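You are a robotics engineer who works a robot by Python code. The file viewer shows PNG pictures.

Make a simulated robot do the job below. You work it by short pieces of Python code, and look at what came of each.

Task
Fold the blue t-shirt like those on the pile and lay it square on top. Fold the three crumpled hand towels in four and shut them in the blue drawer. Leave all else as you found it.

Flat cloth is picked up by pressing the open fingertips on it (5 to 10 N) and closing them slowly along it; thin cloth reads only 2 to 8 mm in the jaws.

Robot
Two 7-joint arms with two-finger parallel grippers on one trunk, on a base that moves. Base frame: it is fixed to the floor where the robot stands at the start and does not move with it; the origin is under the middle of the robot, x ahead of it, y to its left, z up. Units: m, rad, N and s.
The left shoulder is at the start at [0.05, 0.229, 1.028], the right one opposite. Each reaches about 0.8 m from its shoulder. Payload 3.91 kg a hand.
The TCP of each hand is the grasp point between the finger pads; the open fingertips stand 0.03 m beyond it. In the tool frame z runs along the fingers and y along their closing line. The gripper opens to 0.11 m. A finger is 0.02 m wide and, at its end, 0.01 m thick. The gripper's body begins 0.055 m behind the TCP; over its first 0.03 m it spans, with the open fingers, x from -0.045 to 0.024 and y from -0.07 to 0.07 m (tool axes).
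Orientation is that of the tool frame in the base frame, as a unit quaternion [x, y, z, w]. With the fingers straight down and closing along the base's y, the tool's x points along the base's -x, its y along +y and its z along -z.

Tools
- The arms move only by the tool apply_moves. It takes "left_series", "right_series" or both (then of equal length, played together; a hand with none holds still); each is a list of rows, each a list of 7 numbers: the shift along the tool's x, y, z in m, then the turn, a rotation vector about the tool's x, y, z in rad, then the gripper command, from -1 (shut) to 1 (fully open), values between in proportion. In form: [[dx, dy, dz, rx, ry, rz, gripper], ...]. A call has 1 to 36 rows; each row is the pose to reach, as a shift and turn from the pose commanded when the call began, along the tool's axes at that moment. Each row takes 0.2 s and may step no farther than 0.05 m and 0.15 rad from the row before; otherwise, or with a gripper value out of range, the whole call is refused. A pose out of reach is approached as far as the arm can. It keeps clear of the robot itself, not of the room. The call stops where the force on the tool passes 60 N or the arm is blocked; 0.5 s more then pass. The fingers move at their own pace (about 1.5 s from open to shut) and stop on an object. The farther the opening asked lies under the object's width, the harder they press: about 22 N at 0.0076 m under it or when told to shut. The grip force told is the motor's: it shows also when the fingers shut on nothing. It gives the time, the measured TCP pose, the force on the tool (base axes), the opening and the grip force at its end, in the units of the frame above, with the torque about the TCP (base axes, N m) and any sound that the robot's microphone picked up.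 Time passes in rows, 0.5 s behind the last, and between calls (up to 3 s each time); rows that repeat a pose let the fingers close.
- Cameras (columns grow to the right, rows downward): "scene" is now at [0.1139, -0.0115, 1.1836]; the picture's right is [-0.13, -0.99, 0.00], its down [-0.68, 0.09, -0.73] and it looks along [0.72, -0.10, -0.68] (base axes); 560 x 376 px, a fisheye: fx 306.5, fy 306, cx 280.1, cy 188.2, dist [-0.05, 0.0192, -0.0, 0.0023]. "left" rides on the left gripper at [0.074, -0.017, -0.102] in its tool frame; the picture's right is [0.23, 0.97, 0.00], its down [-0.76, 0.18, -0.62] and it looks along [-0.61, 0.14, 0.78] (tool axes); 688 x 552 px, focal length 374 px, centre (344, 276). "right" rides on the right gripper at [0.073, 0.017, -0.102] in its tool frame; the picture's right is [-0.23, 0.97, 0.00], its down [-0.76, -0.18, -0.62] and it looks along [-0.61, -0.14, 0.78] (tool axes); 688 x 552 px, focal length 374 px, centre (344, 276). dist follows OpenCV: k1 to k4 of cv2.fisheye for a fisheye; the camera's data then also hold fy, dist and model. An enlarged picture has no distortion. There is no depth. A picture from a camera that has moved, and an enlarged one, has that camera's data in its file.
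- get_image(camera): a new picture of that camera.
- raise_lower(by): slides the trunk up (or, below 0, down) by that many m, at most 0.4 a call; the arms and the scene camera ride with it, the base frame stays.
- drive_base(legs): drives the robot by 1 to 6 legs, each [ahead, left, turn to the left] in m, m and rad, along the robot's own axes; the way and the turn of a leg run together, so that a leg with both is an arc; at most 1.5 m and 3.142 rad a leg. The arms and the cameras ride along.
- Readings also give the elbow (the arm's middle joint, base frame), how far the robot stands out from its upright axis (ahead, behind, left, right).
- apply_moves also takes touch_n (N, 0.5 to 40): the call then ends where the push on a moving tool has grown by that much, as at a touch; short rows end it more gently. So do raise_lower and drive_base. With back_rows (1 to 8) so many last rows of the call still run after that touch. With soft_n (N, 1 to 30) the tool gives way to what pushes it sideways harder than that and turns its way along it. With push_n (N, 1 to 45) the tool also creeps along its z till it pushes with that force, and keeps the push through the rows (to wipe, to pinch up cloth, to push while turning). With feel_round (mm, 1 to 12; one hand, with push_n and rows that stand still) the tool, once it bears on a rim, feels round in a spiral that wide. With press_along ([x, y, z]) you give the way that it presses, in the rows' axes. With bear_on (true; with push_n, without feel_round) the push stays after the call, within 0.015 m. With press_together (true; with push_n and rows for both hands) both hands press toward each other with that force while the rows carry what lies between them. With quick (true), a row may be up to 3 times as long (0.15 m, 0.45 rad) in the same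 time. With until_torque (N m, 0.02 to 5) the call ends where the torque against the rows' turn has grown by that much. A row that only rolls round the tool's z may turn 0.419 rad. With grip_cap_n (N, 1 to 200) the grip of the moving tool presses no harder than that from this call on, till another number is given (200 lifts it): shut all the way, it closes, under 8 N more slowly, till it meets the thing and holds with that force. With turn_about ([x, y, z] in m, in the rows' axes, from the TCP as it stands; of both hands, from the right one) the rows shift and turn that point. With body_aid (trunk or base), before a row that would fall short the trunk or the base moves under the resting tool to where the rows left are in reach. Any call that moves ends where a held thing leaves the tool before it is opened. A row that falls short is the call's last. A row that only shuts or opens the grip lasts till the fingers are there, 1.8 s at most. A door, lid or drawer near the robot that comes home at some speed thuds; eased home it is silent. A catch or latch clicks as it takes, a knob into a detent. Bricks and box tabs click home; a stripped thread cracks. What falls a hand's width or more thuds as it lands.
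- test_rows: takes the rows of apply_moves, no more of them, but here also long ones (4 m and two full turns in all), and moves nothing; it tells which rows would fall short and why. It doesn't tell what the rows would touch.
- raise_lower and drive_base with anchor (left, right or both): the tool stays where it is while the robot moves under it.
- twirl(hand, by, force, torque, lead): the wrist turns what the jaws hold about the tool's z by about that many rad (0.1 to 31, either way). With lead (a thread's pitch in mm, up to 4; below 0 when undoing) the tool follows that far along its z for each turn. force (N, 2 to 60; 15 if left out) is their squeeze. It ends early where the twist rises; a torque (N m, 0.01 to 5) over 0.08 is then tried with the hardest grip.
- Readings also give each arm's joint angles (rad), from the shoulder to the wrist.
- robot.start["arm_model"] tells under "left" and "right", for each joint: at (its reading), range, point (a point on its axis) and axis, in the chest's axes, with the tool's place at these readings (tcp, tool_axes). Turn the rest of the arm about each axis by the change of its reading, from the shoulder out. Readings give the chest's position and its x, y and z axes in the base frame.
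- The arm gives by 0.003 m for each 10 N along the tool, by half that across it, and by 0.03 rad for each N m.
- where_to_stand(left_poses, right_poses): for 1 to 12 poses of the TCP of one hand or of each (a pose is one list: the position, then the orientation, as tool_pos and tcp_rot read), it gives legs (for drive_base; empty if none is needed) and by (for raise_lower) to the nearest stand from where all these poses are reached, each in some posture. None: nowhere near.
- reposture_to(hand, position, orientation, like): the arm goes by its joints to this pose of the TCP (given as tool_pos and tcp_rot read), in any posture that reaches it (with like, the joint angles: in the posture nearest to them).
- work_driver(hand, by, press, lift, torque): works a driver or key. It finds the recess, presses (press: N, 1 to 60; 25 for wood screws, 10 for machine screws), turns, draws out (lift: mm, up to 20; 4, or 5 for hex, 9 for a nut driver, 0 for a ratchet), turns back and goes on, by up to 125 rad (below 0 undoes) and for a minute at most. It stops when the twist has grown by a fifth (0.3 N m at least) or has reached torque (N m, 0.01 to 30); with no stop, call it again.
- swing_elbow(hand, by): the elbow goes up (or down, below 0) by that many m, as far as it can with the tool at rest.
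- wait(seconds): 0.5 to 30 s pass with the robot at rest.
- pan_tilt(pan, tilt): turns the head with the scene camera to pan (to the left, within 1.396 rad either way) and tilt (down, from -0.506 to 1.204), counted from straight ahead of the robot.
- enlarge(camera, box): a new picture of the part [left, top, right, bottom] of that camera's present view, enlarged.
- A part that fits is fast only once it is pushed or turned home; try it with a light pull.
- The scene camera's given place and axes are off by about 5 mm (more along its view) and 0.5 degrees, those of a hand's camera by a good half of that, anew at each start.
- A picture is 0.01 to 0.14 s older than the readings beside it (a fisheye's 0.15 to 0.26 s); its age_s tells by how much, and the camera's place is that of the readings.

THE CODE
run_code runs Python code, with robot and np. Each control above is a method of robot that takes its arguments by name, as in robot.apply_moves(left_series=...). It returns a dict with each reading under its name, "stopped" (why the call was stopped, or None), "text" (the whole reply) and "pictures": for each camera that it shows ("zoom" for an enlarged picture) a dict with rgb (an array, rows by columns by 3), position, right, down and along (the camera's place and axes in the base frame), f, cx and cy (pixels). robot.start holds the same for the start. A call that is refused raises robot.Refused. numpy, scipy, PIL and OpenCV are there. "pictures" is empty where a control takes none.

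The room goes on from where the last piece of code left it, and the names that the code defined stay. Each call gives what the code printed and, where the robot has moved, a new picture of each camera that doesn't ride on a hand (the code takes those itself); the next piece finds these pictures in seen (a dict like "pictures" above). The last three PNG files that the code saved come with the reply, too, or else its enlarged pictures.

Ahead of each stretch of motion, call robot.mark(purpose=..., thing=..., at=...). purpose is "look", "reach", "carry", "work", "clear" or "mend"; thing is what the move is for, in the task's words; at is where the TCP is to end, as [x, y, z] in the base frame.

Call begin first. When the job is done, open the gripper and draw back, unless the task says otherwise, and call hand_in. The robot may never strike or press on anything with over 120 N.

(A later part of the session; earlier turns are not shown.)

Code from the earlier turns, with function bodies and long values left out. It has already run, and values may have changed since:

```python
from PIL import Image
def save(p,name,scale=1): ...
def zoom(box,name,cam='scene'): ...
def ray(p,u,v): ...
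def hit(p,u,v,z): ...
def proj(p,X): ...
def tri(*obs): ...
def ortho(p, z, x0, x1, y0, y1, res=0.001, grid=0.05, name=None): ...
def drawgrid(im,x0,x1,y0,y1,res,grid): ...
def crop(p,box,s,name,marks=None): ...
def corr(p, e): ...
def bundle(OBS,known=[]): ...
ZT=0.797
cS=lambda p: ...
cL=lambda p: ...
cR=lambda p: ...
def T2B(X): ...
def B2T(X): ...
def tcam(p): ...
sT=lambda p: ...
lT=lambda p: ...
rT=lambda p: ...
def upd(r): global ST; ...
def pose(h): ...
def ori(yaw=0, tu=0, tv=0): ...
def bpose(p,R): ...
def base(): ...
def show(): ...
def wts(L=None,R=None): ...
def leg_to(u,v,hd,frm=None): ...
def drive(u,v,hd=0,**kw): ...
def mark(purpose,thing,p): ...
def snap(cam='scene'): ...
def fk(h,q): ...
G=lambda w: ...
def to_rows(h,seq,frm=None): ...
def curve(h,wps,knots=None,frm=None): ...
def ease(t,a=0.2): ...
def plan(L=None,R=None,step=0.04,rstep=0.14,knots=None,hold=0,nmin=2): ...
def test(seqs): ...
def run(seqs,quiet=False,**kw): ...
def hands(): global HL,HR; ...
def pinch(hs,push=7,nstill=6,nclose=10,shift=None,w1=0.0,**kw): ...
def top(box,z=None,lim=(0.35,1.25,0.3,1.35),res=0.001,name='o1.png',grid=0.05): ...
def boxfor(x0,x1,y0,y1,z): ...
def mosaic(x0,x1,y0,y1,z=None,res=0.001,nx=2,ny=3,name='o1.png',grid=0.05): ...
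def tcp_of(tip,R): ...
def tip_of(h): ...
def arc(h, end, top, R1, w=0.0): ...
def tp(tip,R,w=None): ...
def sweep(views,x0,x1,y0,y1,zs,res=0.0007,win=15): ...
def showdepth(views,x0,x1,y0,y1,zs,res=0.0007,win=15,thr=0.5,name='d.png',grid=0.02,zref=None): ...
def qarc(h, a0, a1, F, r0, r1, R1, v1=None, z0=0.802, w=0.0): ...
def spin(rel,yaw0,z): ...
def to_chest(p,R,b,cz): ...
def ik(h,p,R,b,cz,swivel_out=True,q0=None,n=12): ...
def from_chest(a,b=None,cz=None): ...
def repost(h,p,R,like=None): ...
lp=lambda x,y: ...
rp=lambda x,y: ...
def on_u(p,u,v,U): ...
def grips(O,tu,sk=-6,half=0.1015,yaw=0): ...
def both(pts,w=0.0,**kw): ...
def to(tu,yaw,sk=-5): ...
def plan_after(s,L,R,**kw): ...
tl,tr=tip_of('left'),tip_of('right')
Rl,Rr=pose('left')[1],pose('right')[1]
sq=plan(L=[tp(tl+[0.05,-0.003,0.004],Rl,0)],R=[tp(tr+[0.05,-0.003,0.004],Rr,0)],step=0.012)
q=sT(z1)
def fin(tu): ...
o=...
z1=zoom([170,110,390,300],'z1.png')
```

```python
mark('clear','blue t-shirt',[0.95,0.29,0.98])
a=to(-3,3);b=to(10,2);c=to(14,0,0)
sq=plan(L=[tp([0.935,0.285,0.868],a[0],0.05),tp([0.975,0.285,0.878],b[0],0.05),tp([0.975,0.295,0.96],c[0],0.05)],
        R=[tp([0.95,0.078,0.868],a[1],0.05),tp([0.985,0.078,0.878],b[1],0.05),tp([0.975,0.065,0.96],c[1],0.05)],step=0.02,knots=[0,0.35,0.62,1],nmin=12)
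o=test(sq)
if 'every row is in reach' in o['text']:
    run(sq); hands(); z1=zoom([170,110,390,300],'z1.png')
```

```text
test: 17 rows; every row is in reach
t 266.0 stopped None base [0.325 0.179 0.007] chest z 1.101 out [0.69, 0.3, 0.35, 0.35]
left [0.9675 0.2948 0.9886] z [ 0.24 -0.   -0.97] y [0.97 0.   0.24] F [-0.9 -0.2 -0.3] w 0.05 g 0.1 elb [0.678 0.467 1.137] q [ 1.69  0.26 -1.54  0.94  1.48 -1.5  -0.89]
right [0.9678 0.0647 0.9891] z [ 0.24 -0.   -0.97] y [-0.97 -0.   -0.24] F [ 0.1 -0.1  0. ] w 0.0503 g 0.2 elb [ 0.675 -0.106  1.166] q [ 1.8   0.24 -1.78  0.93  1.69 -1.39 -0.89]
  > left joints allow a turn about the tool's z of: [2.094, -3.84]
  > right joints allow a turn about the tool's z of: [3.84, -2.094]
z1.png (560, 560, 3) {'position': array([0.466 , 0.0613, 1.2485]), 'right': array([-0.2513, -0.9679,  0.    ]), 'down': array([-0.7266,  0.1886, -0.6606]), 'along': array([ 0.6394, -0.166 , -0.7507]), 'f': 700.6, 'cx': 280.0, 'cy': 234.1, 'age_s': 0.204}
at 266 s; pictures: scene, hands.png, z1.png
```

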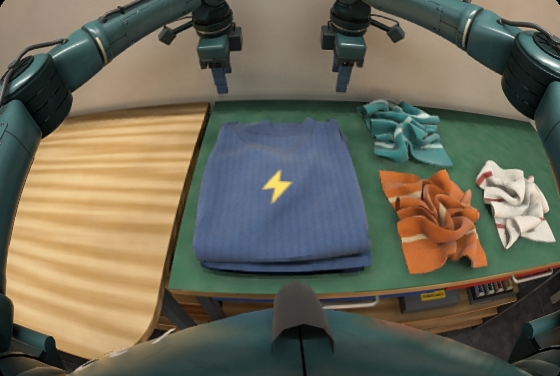

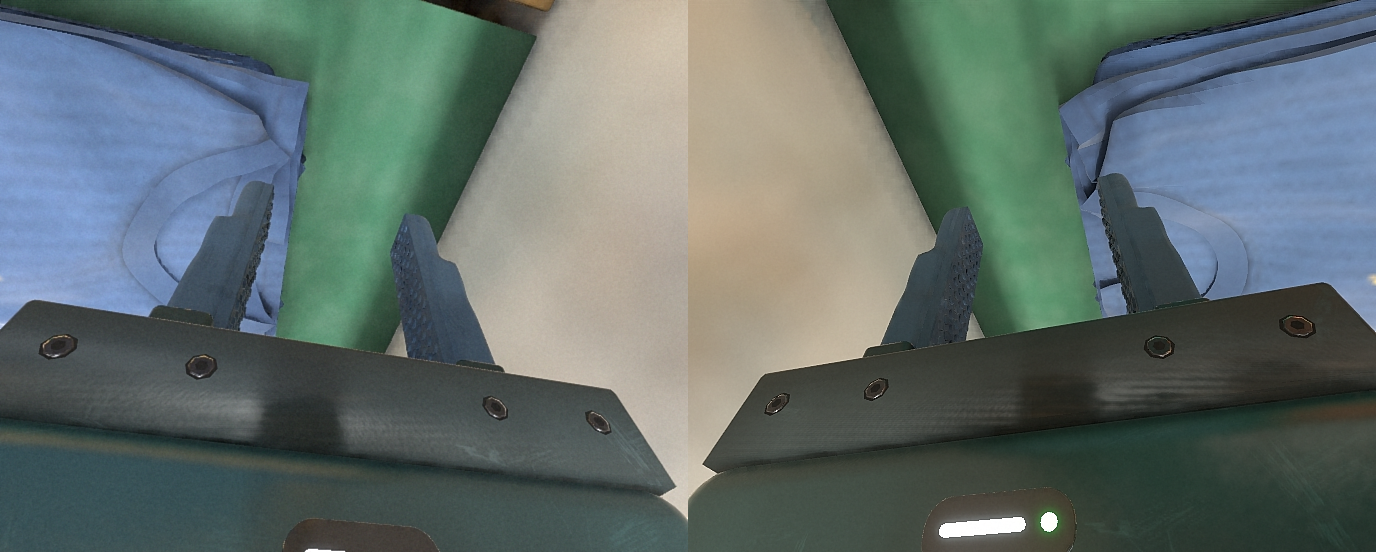

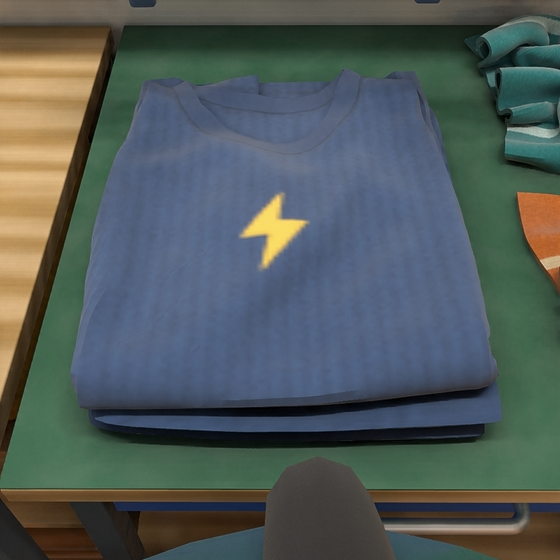

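```python
q=sT(z1)
print('hem corner L',tri((q,145,81),(HL,308,83)),'hem corner R',tri((q,415,71),(HR,371,104)))
print('collar L',tri((q,185,83),(HL,292,155)),'front neck',tri((q,285,152),(HL,122,250),(HR,562,265)))
print('bolt',hit(q,275,231,0.87).round(3))
for z in(0.85,0.86): print('fold',hit(q,76,392,z).round(3),hit(q,290,400,z).round(3),hit(q,495,378,z).round(3))
ortho(q,0.855,0.58,1.03,-0.02,0.38,res=0.0007,grid=0.05,name='o1.png')
zt=zoom([355,85,470,185],'z2.png')
zo=zoom([365,160,500,285],'z3.png')
```

```text
hem corner L (array([0.9844, 0.3163, 0.8445]), [0.0024, 0.0024]) hem corner R (array([0.984 , 0.0566, 0.8556]), [0.002, 0.002])
collar L (array([0.9795, 0.2749, 0.8473]), [0.0004, 0.0004]) front neck (array([0.8717, 0.1855, 0.8505]), [0.0065, 0.0063, 0.003])
bolt [0.771 0.188 0.87 ]
fold [0.652 0.313 0.85 ] [0.647 0.177 0.85 ] [0.662 0.046 0.85 ]
fold [0.647 0.31  0.86 ] [0.641 0.178 0.86 ] [0.657 0.049 0.86 ]
z2.png (560, 560, 3) {'position': array([0.466 , 0.0613, 1.2485]), 'right': array([-0.2513, -0.9679,  0.    ]), 'down': array([-0.7266,  0.1886, -0.6606]), 'along': array([ 0.6394, -0.166 , -0.7507]), 'f': 1075.9, 'cx': -269.4, 'cy': 511.3, 'age_s': 0.204}
z3.png (560, 560, 3) {'position': array([0.466 , 0.0613, 1.2485]), 'right': array([-0.2513, -0.9679,  0.    ]), 'down': array([-0.7266,  0.1886, -0.6606]), 'along': array([ 0.6394, -0.166 , -0.7507]), 'f': 846.4, 'cx': -242.6, 'cy': 152.0, 'age_s': 0.204}
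at 266 s; pictures: o1.png, z2.png, z3.png
```

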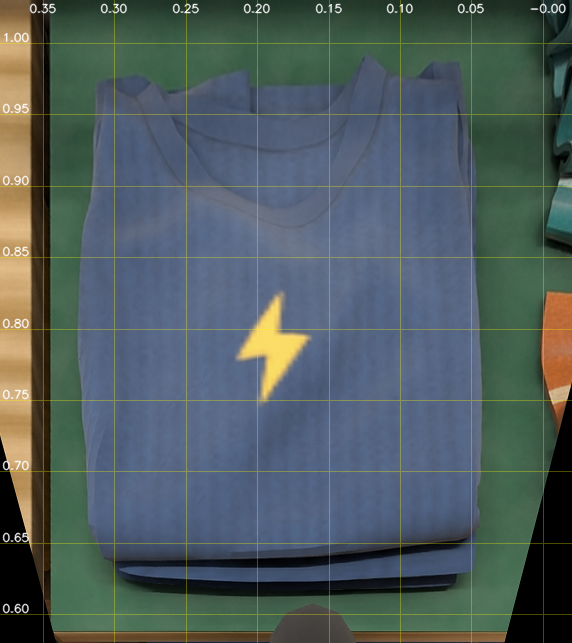

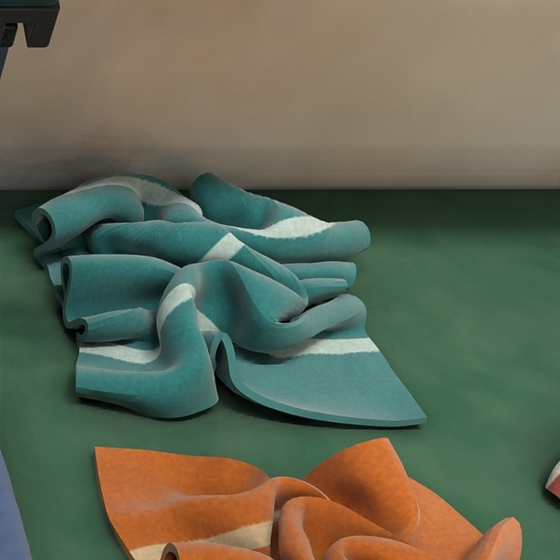

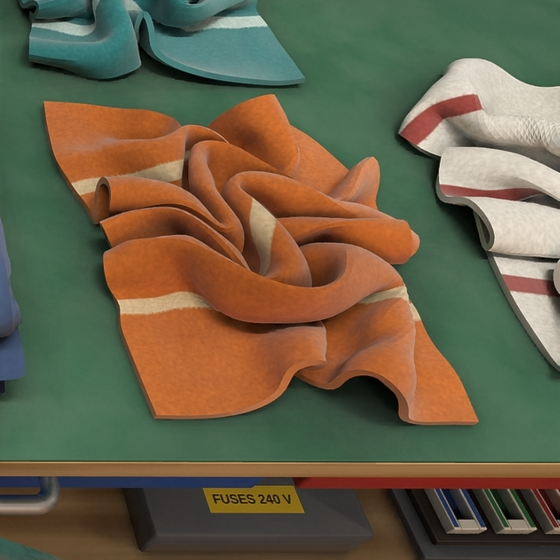

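```python
mark('reach','white hand towel',[0.66,-0.28,0.88])
upd(robot.raise_lower(by=0.14))
drive(0.19,-0.40,0)
_=mosaic(0.56,1.2,-0.85,0.1,z=ZT+0.004,nx=2,ny=3,res=0.0008)
zw=zoom(boxfor(0.6,0.95,-0.55,-0.2,0.81),'z2.png')
```

```text
t 274.0 stopped None base [ 0.187 -0.417 -0.006] chest z 1.2406 out [0.69, 0.3, 0.35, 0.35]
left [ 0.8307 -0.3018  1.1286] z [ 0.24 -0.   -0.97] y [ 0.97 -0.01  0.24] F [-0.7 -0.3 -0.1] w 0.05 g 0.1 elb [ 0.542 -0.129  1.278] q [ 1.69  0.26 -1.55  0.93  1.48 -1.49 -0.9 ]
right [ 0.8285 -0.5313  1.1292] z [ 0.24 -0.   -0.97] y [-0.97  0.01 -0.24] F [ 0.3 -0.1  0.2] w 0.0503 g 0.0 elb [ 0.534 -0.7    1.308] q [ 1.81  0.24 -1.8   0.93  1.7  -1.38 -0.89]
z2.png (560, 560, 3) {'position': array([ 0.183 , -0.477 ,  1.3883]), 'right': array([-2.591e-01, -9.659e-01,  3.000e-04]), 'down': array([-0.7252,  0.1943, -0.6606]), 'along': array([ 0.638 , -0.1714, -0.7508]), 'f': 1011.7, 'cx': 337.0, 'cy': 217.8, 'age_s': 0.202}
at 274 s; pictures: scene, o1.png, z2.png
```

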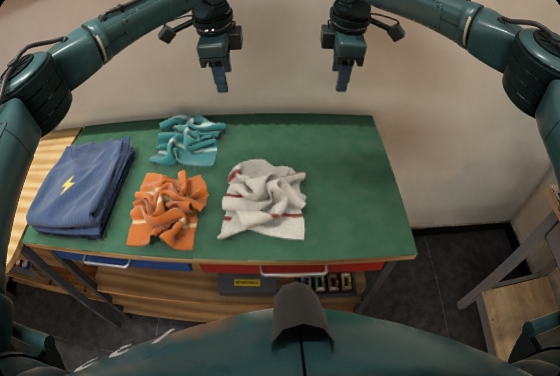

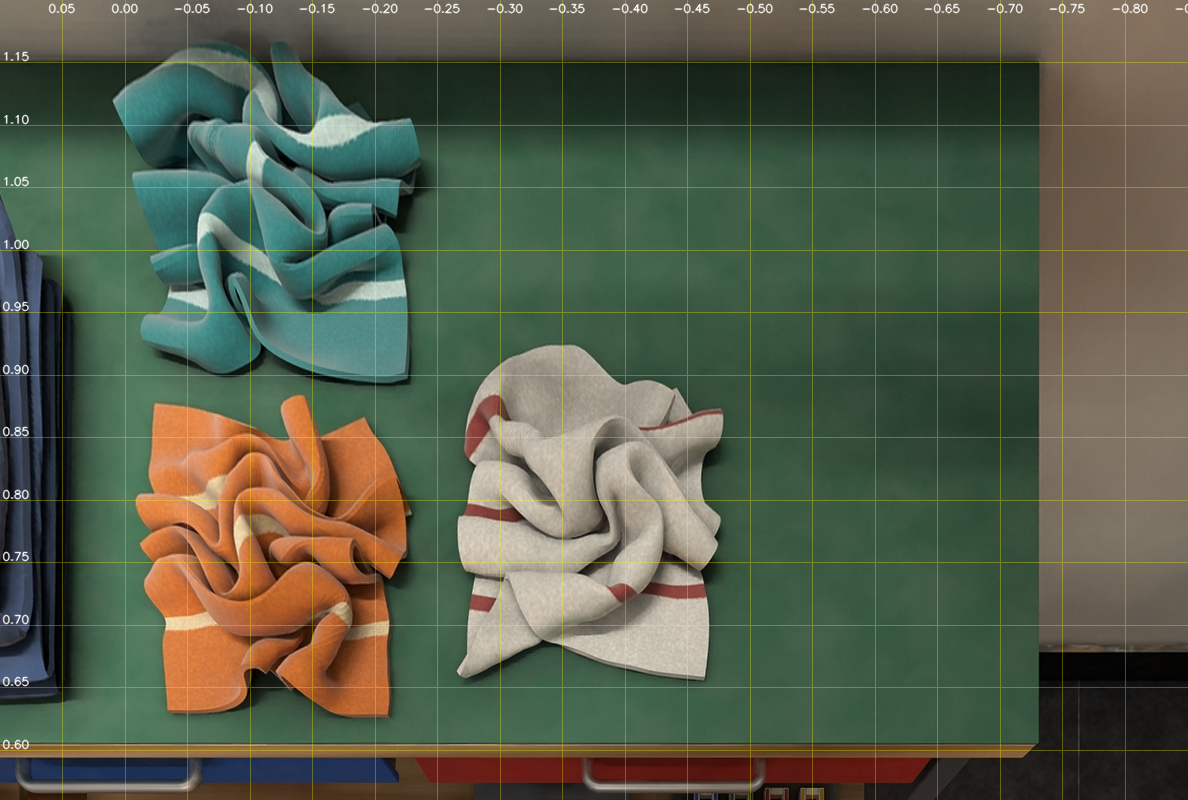

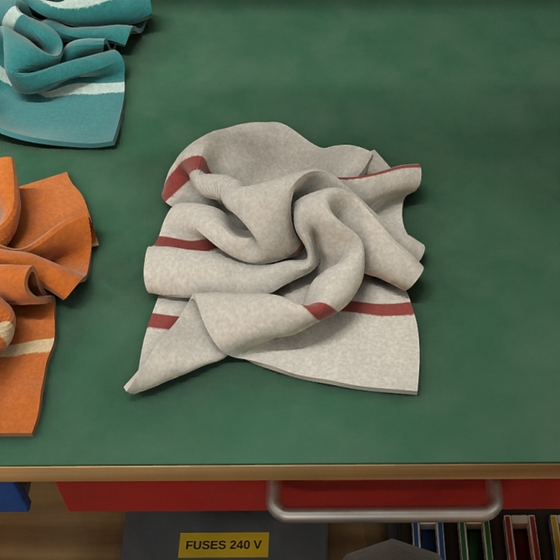

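```python
RL0=ori(270);RR0=ori(-270)
sq=plan(L=[tp([0.70,-0.285,0.94],ori(270,4),0.045),tp([0.675,-0.283,0.865],RL0,0.04)],R=[tp([0.70,-0.46,0.94],ori(-270,4),0.045),tp([0.675,-0.447,0.865],RR0,0.04)])
o=test(sq)
def two(limL,limR,z,res=0.0004,grid=0.025):
    a=ortho(HL,z,*limL,res=res,grid=grid);b=ortho(HR,z,*limR,res=res,grid=grid);n=min(len(a),len(b))
    Image.fromarray(np.hstack([a[:n],b[:n]])).save('o1.png')
if 'every row is in reach' in o['text']:
    run(sq); hands(); two((0.60,0.80,-0.40,-0.20),(0.60,0.80,-0.54,-0.34),ZT+0.005)
    z1=zoom([205,195,265,250],'z1.png')
```

```text
test: 10 rows; every row is in reach
t 276.5 stopped None base [ 0.187 -0.418 -0.006] chest z 1.2406 out [0.55, 0.3, 0.43, 0.34]
left [ 0.6745 -0.2839  0.8942] z [ 0.  0. -1.] y [1. 0. 0.] F [-0.6  0.3 -0.2] w 0.0398 g 0.0 elb [ 0.509 -0.048  1.17 ] q [ 1.32  0.53 -1.71  1.5   1.36 -1.3  -0.54]
right [ 0.6751 -0.4474  0.8947] z [ 0. -0. -1.] y [-1.  0. -0.] F [ 0.5 -0.1  0. ] w 0.0403 g 0.1 elb [ 0.542 -0.688  1.206] q [ 1.48  0.19 -1.96  1.32  1.58 -1.15 -0.43]
  > left joints allow a turn about the tool's z of: [2.443, -3.665]
  > right joints allow a turn about the tool's z of: [3.491, -2.443]
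z1.png (560, 560, 3) {'position': array([ 0.1828, -0.4775,  1.3882]), 'right': array([-0.2592, -0.9658,  0.    ]), 'down': array([-0.7251,  0.1946, -0.6606]), 'along': array([ 0.638 , -0.1712, -0.7507]), 'f': 2089.0, 'cx': 597.6, 'cy': 37.1, 'age_s': 0.231}
at 276 s; pictures: scene, hands.png, o1.png, z1.png
```

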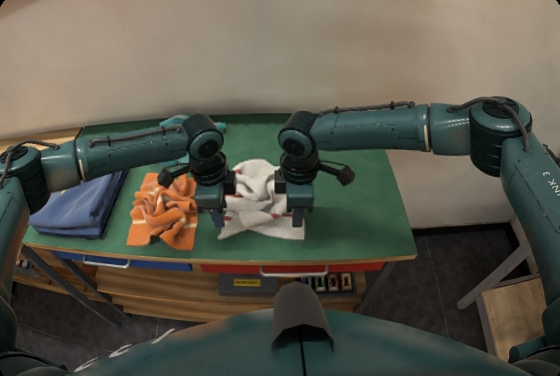

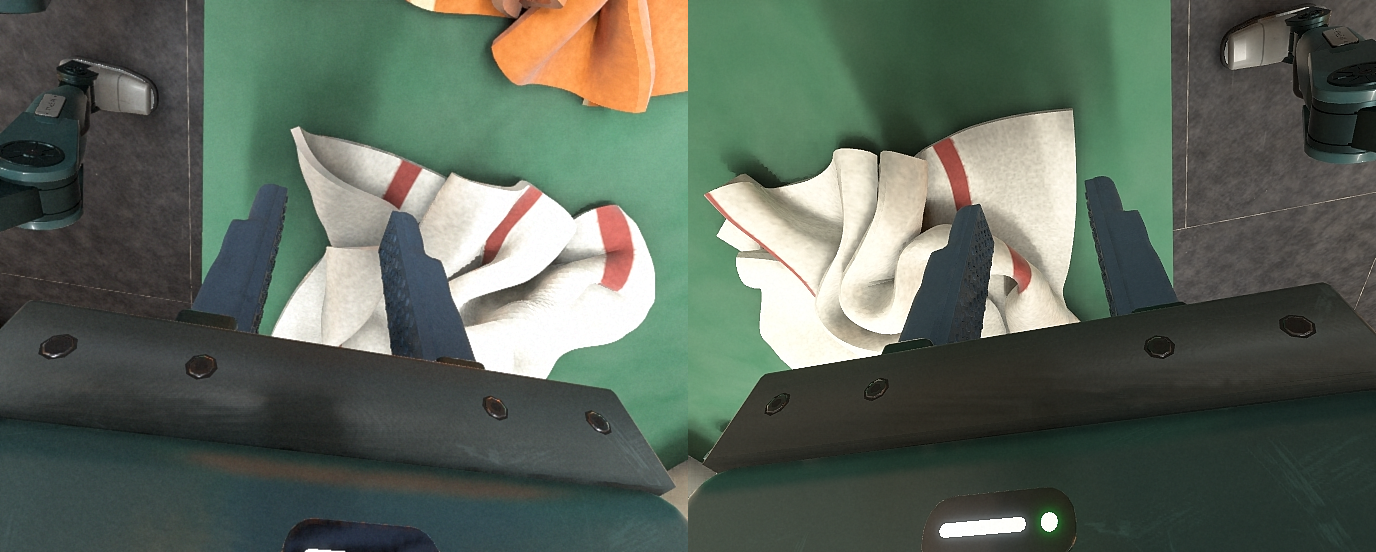

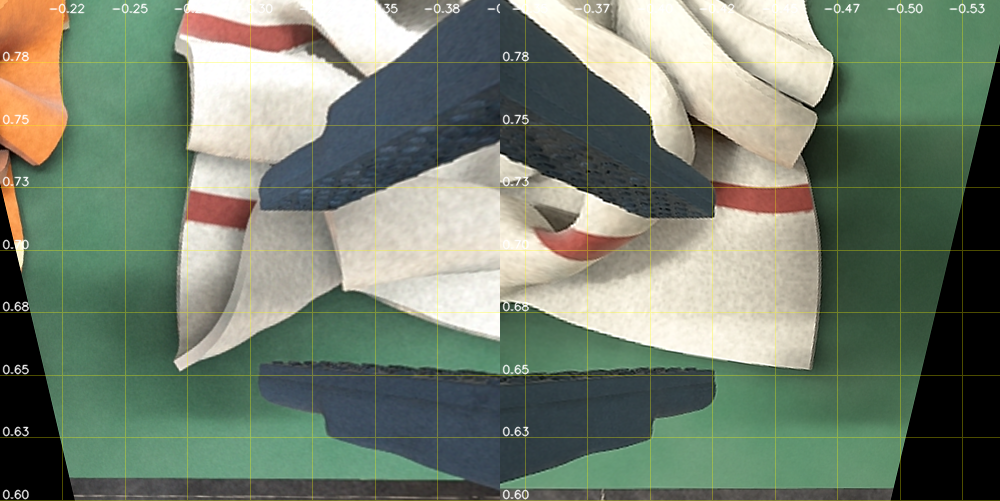

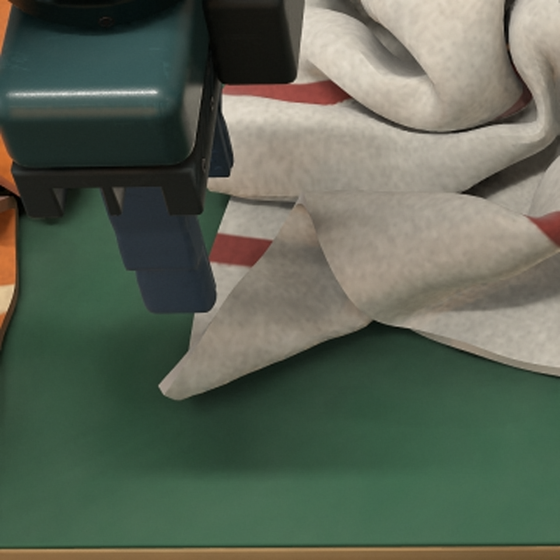

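```python
RLg=ori(322);RRg=ori(-270,3.5)
s=plan(L=[tp([0.673,-0.289,0.84],ori(315),0.04),tp([0.673,-0.289,0.805],RLg,0.04)],R=[tp([0.671,-0.447,0.83],RRg,0.04),tp([0.671,-0.447,0.806],RRg,0.04)],step=0.02,knots=[0,0.7,1])
for w in np.linspace(0.04,0,5)[1:]:
    s['left'].append((*s['left'][-1][:2],w)); s['right'].append(s['right'][-1])
o=test(s)
if 'every row is in reach' in o['text']:
    run(s,quiet=True)
    pinch(['right'],push=7,nstill=4,nclose=8,shift={'right':[0.014,0,0.001]})
    hands()
```

```text
test: 15 rows; every row is in reach
t 284.3 stopped None base [ 0.187 -0.418 -0.006] chest z 1.2397 out [0.55, 0.3, 0.42, 0.33]
left [ 0.6725 -0.2892  0.8374] z [-0.01 -0.   -1.  ] y [ 0.62  0.79 -0.01] F [-1.4 -0.7  1.6] w 0.0035 g 21.4 elb [ 0.502 -0.064  1.13 ] q [ 1.18  0.48 -1.68  1.39  1.28 -1.24  0.32]
right [ 0.6824 -0.4469  0.8299] z [ 0.06  0.   -1.  ] y [-1.    0.   -0.06] F [-2.9 -1.2  6.4] w 0.0076 g 7.4 elb [ 0.535 -0.672  1.165] q [ 1.35  0.14 -2.    1.19  1.46 -1.04 -0.43]
  > right joints allow a turn about the tool's z of: [3.491, -2.443]
at 284 s; pictures: scene, hands.png
```

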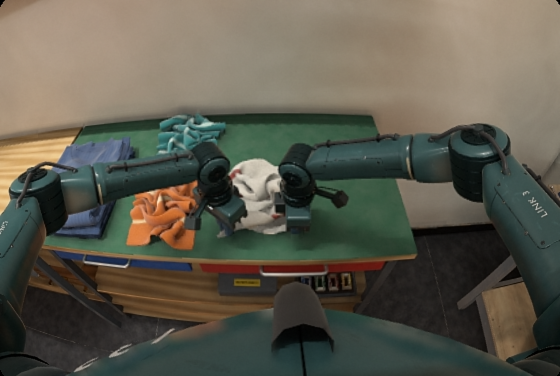

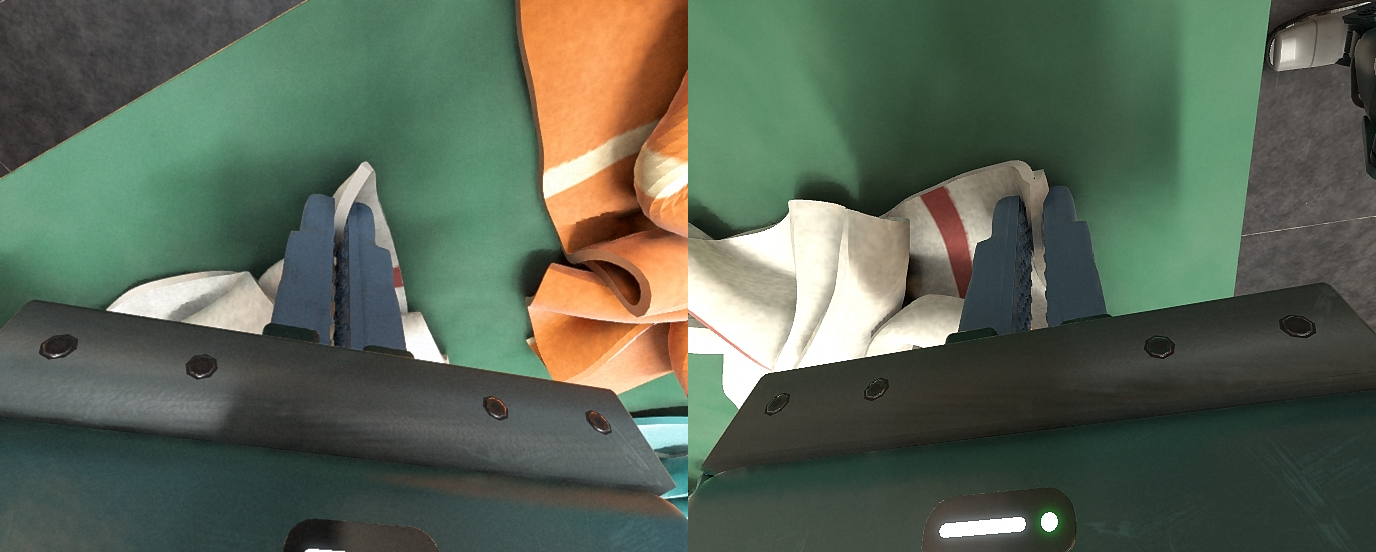

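```python
mark('work','white hand towel',[0.64,-0.32,1.18])
sq=plan(L=[tp([0.67,-0.30,0.90],ori(295),0),tp([0.65,-0.325,1.14],RL0,0)],R=[tp([0.675,-0.49,0.90],RR0,0),tp([0.65,-0.555,1.14],RR0,0)],step=0.035)
o=test(sq)
if 'every row is in reach' in o['text']:
    run(sq); hands(); z1=zoom([180,60,420,280],'z1.png')
```

```text
test: 16 rows; every row is in reach
t 288.0 stopped None base [ 0.187 -0.418 -0.006] chest z 1.2415 out [0.52, 0.3, 0.42, 0.45]
left [ 0.6496 -0.3254  1.1681] z [ 0.  0. -1.] y [1.   0.01 0.  ] F [-0.5  0.1 -0.6] w 0.0029 g 21.7 elb [ 0.519 -0.062  1.295] q [ 1.75  0.48 -1.44  1.63  1.74 -1.77 -0.39]
right [ 0.6519 -0.5559  1.1668] z [-0. -0. -1.] y [-1. -0.  0.] F [ 0.2 -0.1 -0.5] w 0.0062 g 4.6 elb [ 0.484 -0.804  1.339] q [ 1.96  0.6  -1.72  1.66  1.89 -1.61 -0.53]
  > left joints allow a turn about the tool's z of: [2.618, -3.491]
  > right joints allow a turn about the tool's z of: [3.84, -2.443]
z1.png (560, 560, 3) {'position': array([ 0.1829, -0.4775,  1.3892]), 'right': array([-0.2592, -0.9658,  0.    ]), 'down': array([-0.7251,  0.1946, -0.6605]), 'along': array([ 0.638 , -0.1712, -0.7508]), 'f': 619.6, 'cx': 227.1, 'cy': 327.4, 'age_s': 0.204}
at 289 s; pictures: scene, hands.png, z1.png
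```

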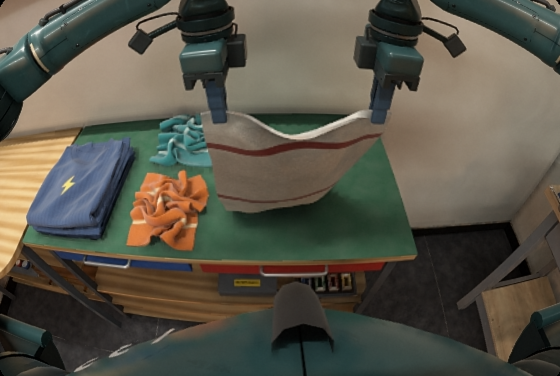

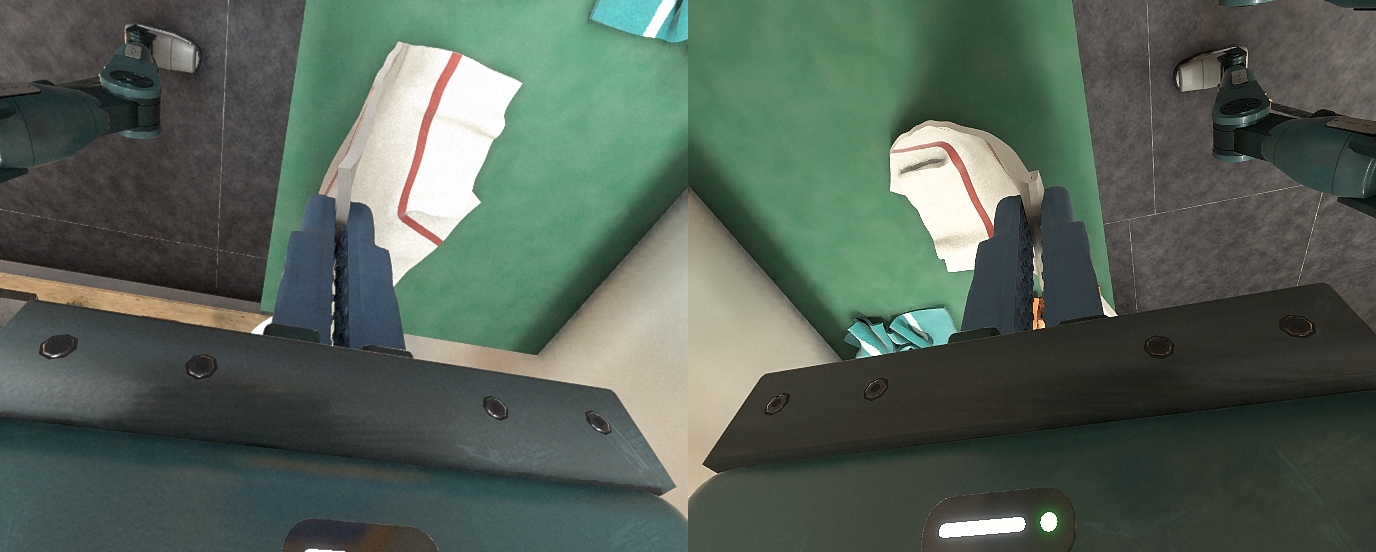

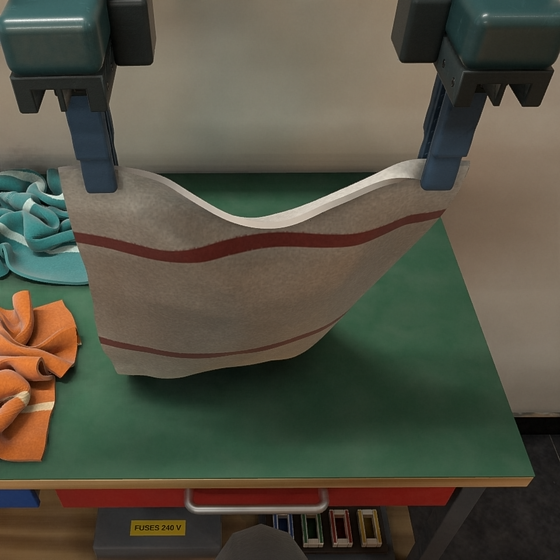

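```python
VC=-0.47
def pair(u,z,tu,half,vc=None,w=0.0):
    vc=VC if vc is None else vc
    return tp([u,vc+half,z],ori(270,tu),w),tp([u,vc-half,z],ori(-270,tu),w)
def pairs(pts,**kw):
    a=[pair(*p) for p in pts]; return plan(L=[x[0] for x in a],R=[x[1] for x in a],**kw)
sq=pairs([(0.61,1.24,22,0.126),(0.575,1.30,42,0.128)],step=0.035)
o=test(sq)
if 'every row is in reach' in o['text']:
    run(sq); hands(); z1=zoom([150,0,450,300],'z1.png')
```

```text
test: 9 rows; every row is in reach
t 291.9 stopped None base [ 0.187 -0.418 -0.006] chest z 1.2412 out [0.4, 0.3, 0.43, 0.53]
left [ 0.5543 -0.3426  1.3225] z [ 0.67 -0.   -0.74] y [ 0.74 -0.    0.67] F [-1.5 -5.1 -0.7] w 0.0029 g 21.8 elb [ 0.461 -0.049  1.408] q [ 2.2   0.53 -1.33  2.13  1.6  -1.78  0.03]
right [ 0.5546 -0.5977  1.3217] z [ 0.67  0.01 -0.74] y [-0.74  0.   -0.67] F [ 0.6  3.9 -0.3] w 0.006 g 4.2 elb [ 0.369 -0.885  1.387] q [ 2.4   0.94 -1.53  2.26  1.68 -1.61 -0.25]
  > left joints allow a turn about the tool's z of: [2.967, -2.967]
  > right joints allow a turn about the tool's z of: [3.142, -2.618]
z1.png (560, 560, 3) {'position': array([ 0.1829, -0.4775,  1.3888]), 'right': array([-0.2592, -0.9658,  0.    ]), 'down': array([-0.7251,  0.1946, -0.6606]), 'along': array([ 0.638 , -0.1712, -0.7508]), 'f': 428.8, 'cx': 233.4, 'cy': 366.2, 'age_s': 0.207}
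at 293 s; pictures: scene, hands.png, z1.png
```

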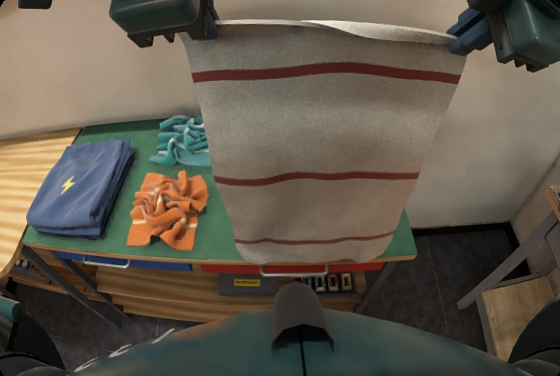

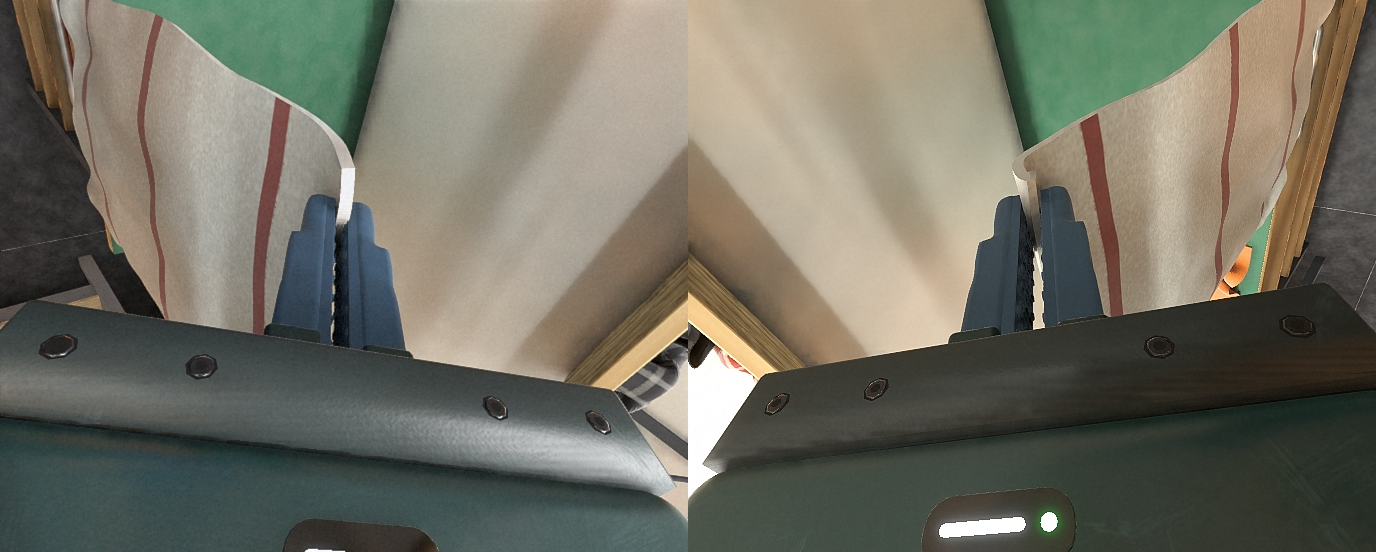

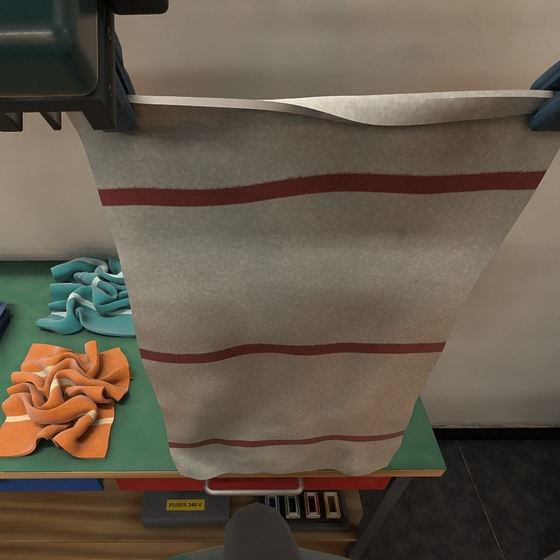

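```python
q=sT(z1)
print('stripe1 L',tri((q,100,197),(HL,283,101)),'R',tri((q,544,178),(HR,402,117)))
print('stripe2 L',tri((q,141,354),(HL,158,18)),'R',tri((q,445,346),(HR,547,25)))
for n,(a,b) in dict(s3L=(169,444),s3R=(403,434),bL=(180,473),bM=(290,477),bR=(388,466)).items(): print(n,on_u(q,a,b,0.585),on_u(q,a,b,0.60))
z2=zoom([225,215,405,285],'z2.png')
```

```text
stripe1 L (array([ 0.5919, -0.3169,  1.2394]), [0.0009, 0.0009]) R (array([ 0.5738, -0.6171,  1.2583]), [0.0003, 0.0003])
stripe2 L (array([ 0.6041, -0.3174,  1.0635]), [0.0036, 0.0036]) R (array([ 0.5768, -0.6124,  1.0961]), [0.0009, 0.0009])
s3L [ 0.585  -0.3279  0.9111] [ 0.6    -0.3235  0.8864]
s3R [ 0.585  -0.6222  0.9313] [ 0.6    -0.633   0.9076]
bL [ 0.585  -0.3342  0.8328] [ 0.6    -0.3302  0.804 ]
bM [ 0.585  -0.4918  0.8186] [ 0.6    -0.4959  0.7891]
bR [ 0.585  -0.6251  0.8494] [ 0.6    -0.6361  0.8215]
z2.png (560, 560, 3) {'position': array([ 0.1829, -0.4775,  1.3888]), 'right': array([-0.2592, -0.9658,  0.    ]), 'down': array([-0.7251,  0.1946, -0.6606]), 'along': array([ 0.638 , -0.1712, -0.7508]), 'f': 869.8, 'cx': 164.6, 'cy': 87.8, 'age_s': 0.22}
at 295 s; pictures: z2.png
```

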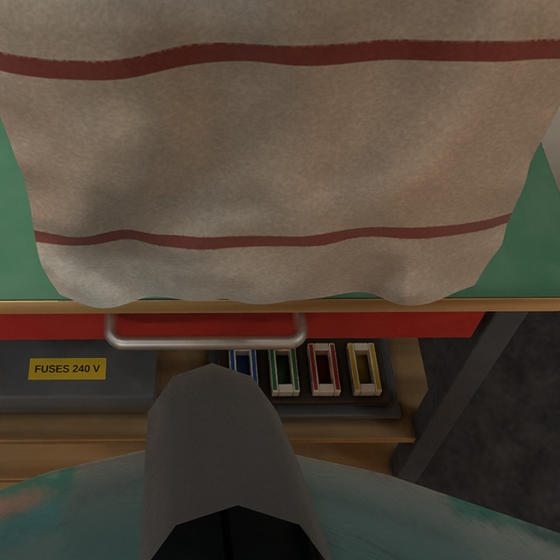

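```python
def pair(u,z,tu,half,dz=0.0,du=0.0,vc=None,w=0.0):
    vc=VC if vc is None else vc
    return tp([u+du/2,vc+half,z+dz/2],ori(270,tu),w),tp([u-du/2,vc-half,z-dz/2],ori(-270,tu),w)
H=0.125
sq=pairs([(0.555,1.28,36,H,0.01),(0.555,1.215,25,H,0.018)],step=0.03)
o=test(sq)
if 'every row is in reach' in o['text']:
    run(sq,quiet=True)
    b=base(); drive(b[0]+0.105,b[1],b[2])
    sq=pairs([(0.80,1.15,25,H,0.018),(0.95,1.06,28,H,0.014,0.012)],step=0.025)
    o=test(sq)
    if 'every row is in reach' in o['text']:
        run(sq); hands(); _=mosaic(0.56,1.0,-0.75,-0.2,z=ZT+0.004,nx=2,ny=2,res=0.0007)
```

```text
test: 5 rows; every row is in reach
t 298.1 stopped None base [ 0.292 -0.415 -0.002] chest z 1.2402 out [0.38, 0.3, 0.43, 0.53]
left [ 0.6493 -0.3441  1.251 ] z [ 0.42 -0.   -0.91] y [ 0.91 -0.    0.42] F [-0.8 -2.1 -0.8] w 0.0029 g 22.1 elb [ 0.581 -0.046  1.386] q [ 2.12  0.54 -1.43  2.14  1.76 -1.69  0.05]
right [ 0.6483 -0.5962  1.2329] z [ 0.42 -0.   -0.91] y [-0.91  0.   -0.42] F [0.3 1.4 0.1] w 0.0059 g 3.9 elb [ 0.496 -0.885  1.363] q [ 2.24  0.94 -1.61  2.31  1.77 -1.59 -0.21]
test: 17 rows; every row is in reach
t 302.1 stopped None base [ 0.292 -0.415 -0.002] chest z 1.2406 out [0.67, 0.3, 0.36, 0.44]
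left [ 0.9416 -0.3466  1.094 ] z [ 0.47 -0.   -0.88] y [ 0.88 -0.    0.47] F [-1.3 -1.2 -0.5] w 0.0029 g 22.1 elb [ 0.649 -0.126  1.272] q [ 1.68  0.27 -1.69  1.16  1.31 -1.23 -0.6 ]
right [ 0.9306 -0.5948  1.0802] z [ 0.47 -0.   -0.88] y [-0.88 -0.   -0.47] F [ 0.1  0.4 -0.2] w 0.0059 g 4.4 elb [ 0.614 -0.79   1.279] q [ 1.73  0.54 -1.8   1.35  1.36 -1.12 -0.69]
  > left joints allow a turn about the tool's z of: [2.269, -3.665]
  > right joints allow a turn about the tool's z of: [3.665, -2.269]
at 303 s; pictures: scene, hands.png, o1.png
```

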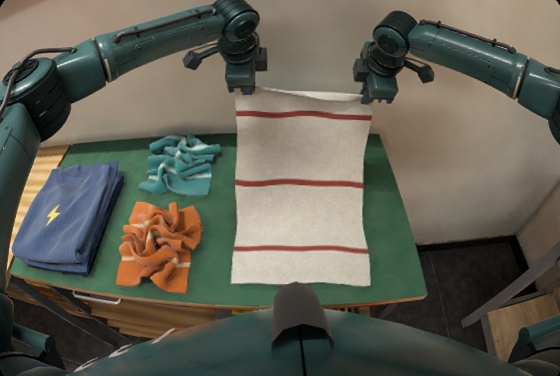

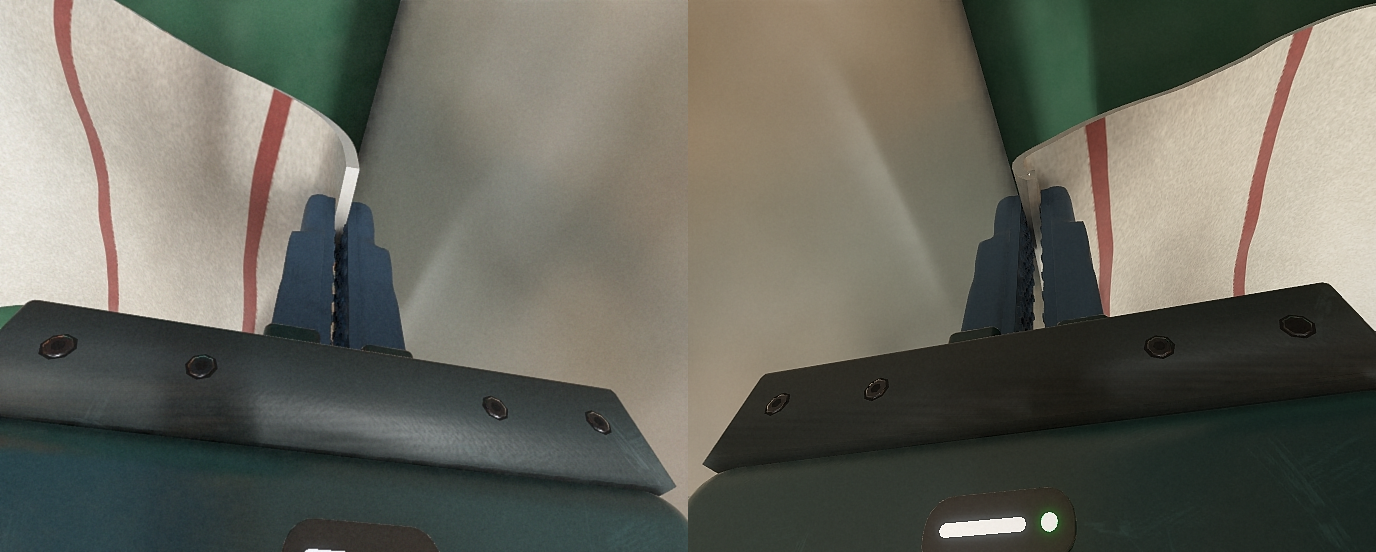

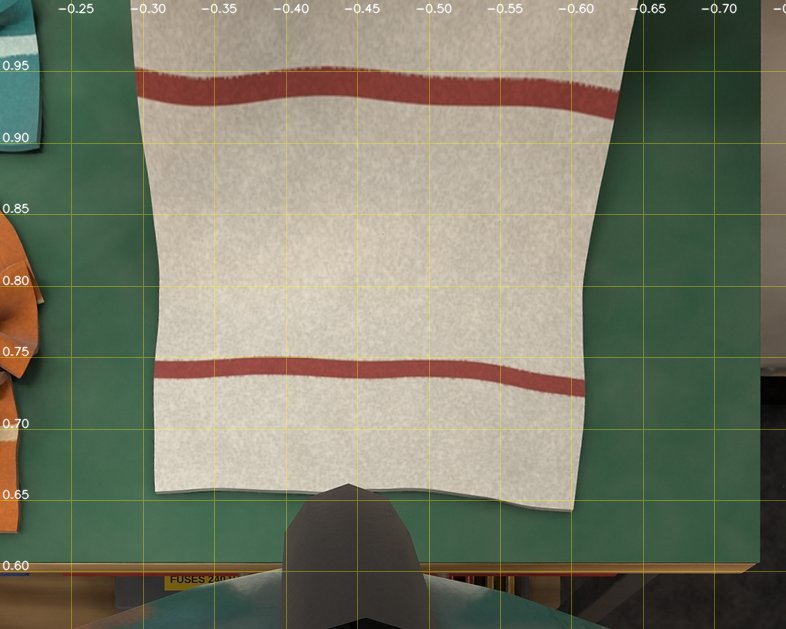

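```python
mark('work','white hand towel',[0.665,-0.335,0.84])
VC=-0.460
sq=pairs([(0.935,1.0,28,H,0.014,0.012),(0.81,0.965,28,H,0.01,0.006),(0.72,0.885,32,H,0.004,0.0),(0.682,0.822,35,H,0,-0.004)],step=0.025)
o=test(sq)
if 'every row is in reach' in o['text']:
    run(sq); hands(); _=mosaic(0.56,1.0,-0.75,-0.2,z=ZT+0.008,nx=2,ny=2,res=0.0007)
```

```text
test: 24 rows; every row is in reach
t 308.0 stopped None base [ 0.292 -0.415 -0.002] chest z 1.241 out [0.41, 0.3, 0.42, 0.5]
left [ 0.663  -0.3347  0.8457] z [ 0.57 -0.   -0.82] y [0.82 0.   0.57] F [-1.2 -1.3 -0.2] w 0.0029 g 21.9 elb [ 0.611 -0.069  1.131] q [ 1.21  0.45 -2.11  2.05  0.31 -1.38  0.45]
right [ 0.666 -0.585  0.847] z [ 0.57  0.   -0.82] y [-0.82  0.01 -0.57] F [ 0.7  0.3 -0.1] w 0.006 g 4.1 elb [ 0.561 -0.846  1.153] q [ 1.24  0.75 -2.15  2.15  0.2  -1.23  0.35]
  > left joints allow a turn about the tool's z of: [3.84, -3.84]
  > right joints allow a turn about the tool's z of: [4.363, -3.665]
at 308 s; pictures: scene, hands.png, o1.png
```

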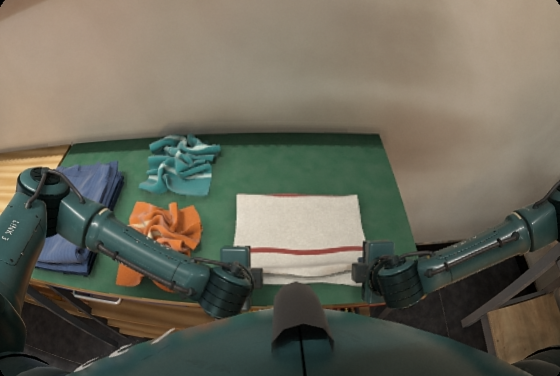

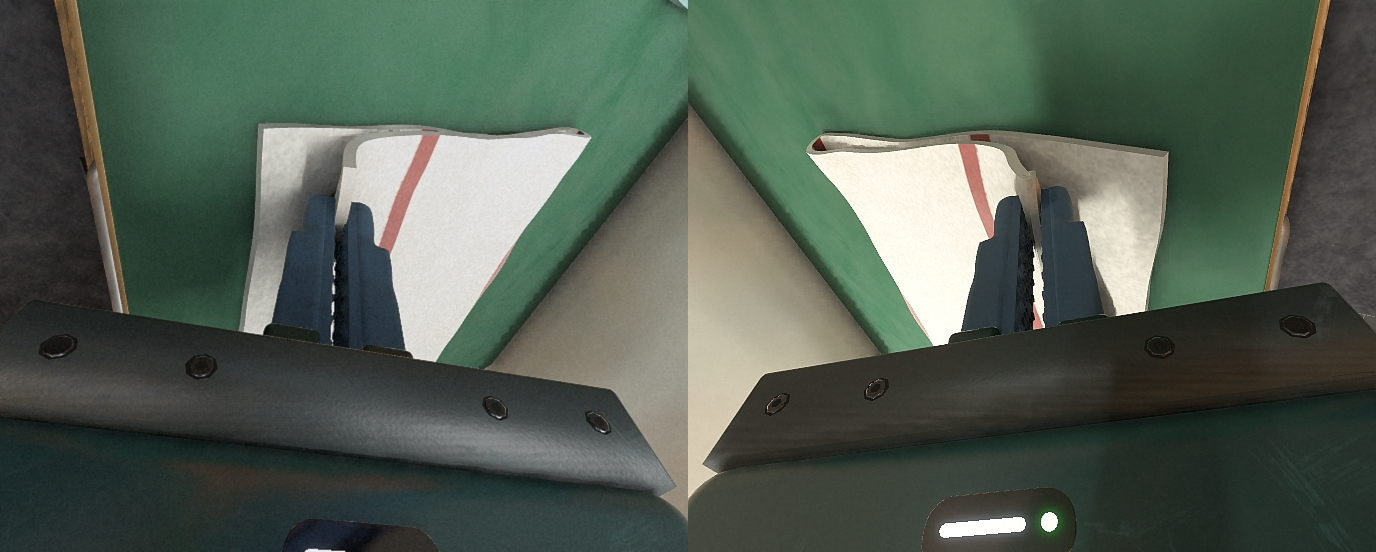

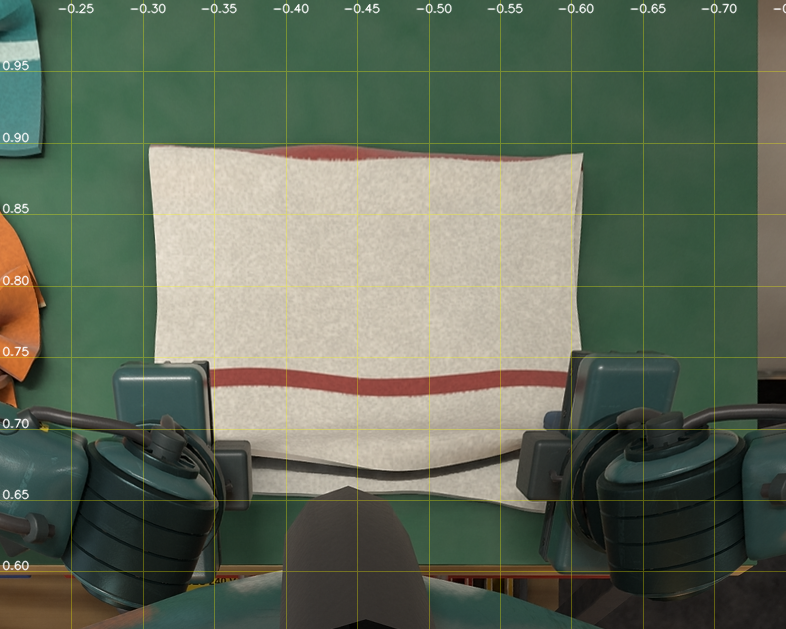

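```python
mark('reach','white hand towel',[0.68,-0.325,0.87])
a=pair(0.678,0.826,35,H,0,-0.004,w=0.028);b=pair(0.655,0.875,25,H,w=0.04)
sq=plan(L=[a[0],b[0],tp([0.67,-0.32,0.91],ori(330,15),0.04)],R=[a[1],b[1],tp([0.79,-0.50,0.92],ori(-220,15),0.04)],step=0.03,knots=[0,0.3,0.55,1],nmin=11)
o=test(sq)
if 'every row is in reach' in o['text']:
    run(sq,quiet=True)
    upd(robot.raise_lower(by=-0.10,anchor='both'))
    _=mosaic(0.56,1.0,-0.75,-0.2,z=ZT+0.008,nx=2,ny=2,res=0.0007)
    RN=ori(360,8,-7);RF=ori(-180,14,-7)
    s1=plan(L=[tp([0.685,-0.325,0.85],RN,0.04)],R=[tp([0.86,-0.325,0.85],RF,0.04)])
    s2=plan_after(s1,[tp([0.685,-0.325,0.806],RN),tp([0.685,-0.45,0.92],ori(360,8,5)),tp([0.685,-0.565,0.83],ori(360,8,12))],[tp([0.86,-0.325,0.806],RF),tp([0.86,-0.45,0.92],ori(-180,10,5)),tp([0.86,-0.565,0.83],ori(-180,6,12))])
    o=test(s2); show()
```

```text
test: 22 rows; every row is in reach
test: 23 rows; every row is in reach
t 315.4 stopped None base [ 0.292 -0.415 -0.002] chest z 1.1399 out [0.53, 0.3, 0.46, 0.41]
left [ 0.662  -0.3196  0.9396] z [ 0.26  0.   -0.96] y [0.48 0.86 0.14] F [-0.8 -0.4 -0.3] w 0.0407 g 0.0 elb [ 0.606 -0.021  1.1  ] q [ 1.41  0.64 -1.47  2.25  1.21 -1.66  1.07]
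right [ 0.7825 -0.4994  0.9494] z [ 0.26 -0.   -0.97] y [-0.62 -0.77 -0.16] F [ 0.4  0.  -0.1] w 0.0406 g 0.1 elb [ 0.618 -0.764  1.215] q [ 1.86  0.45 -1.95  1.76  1.53 -1.2  -1.13]
at 315 s; pictures: scene, o1.png
```

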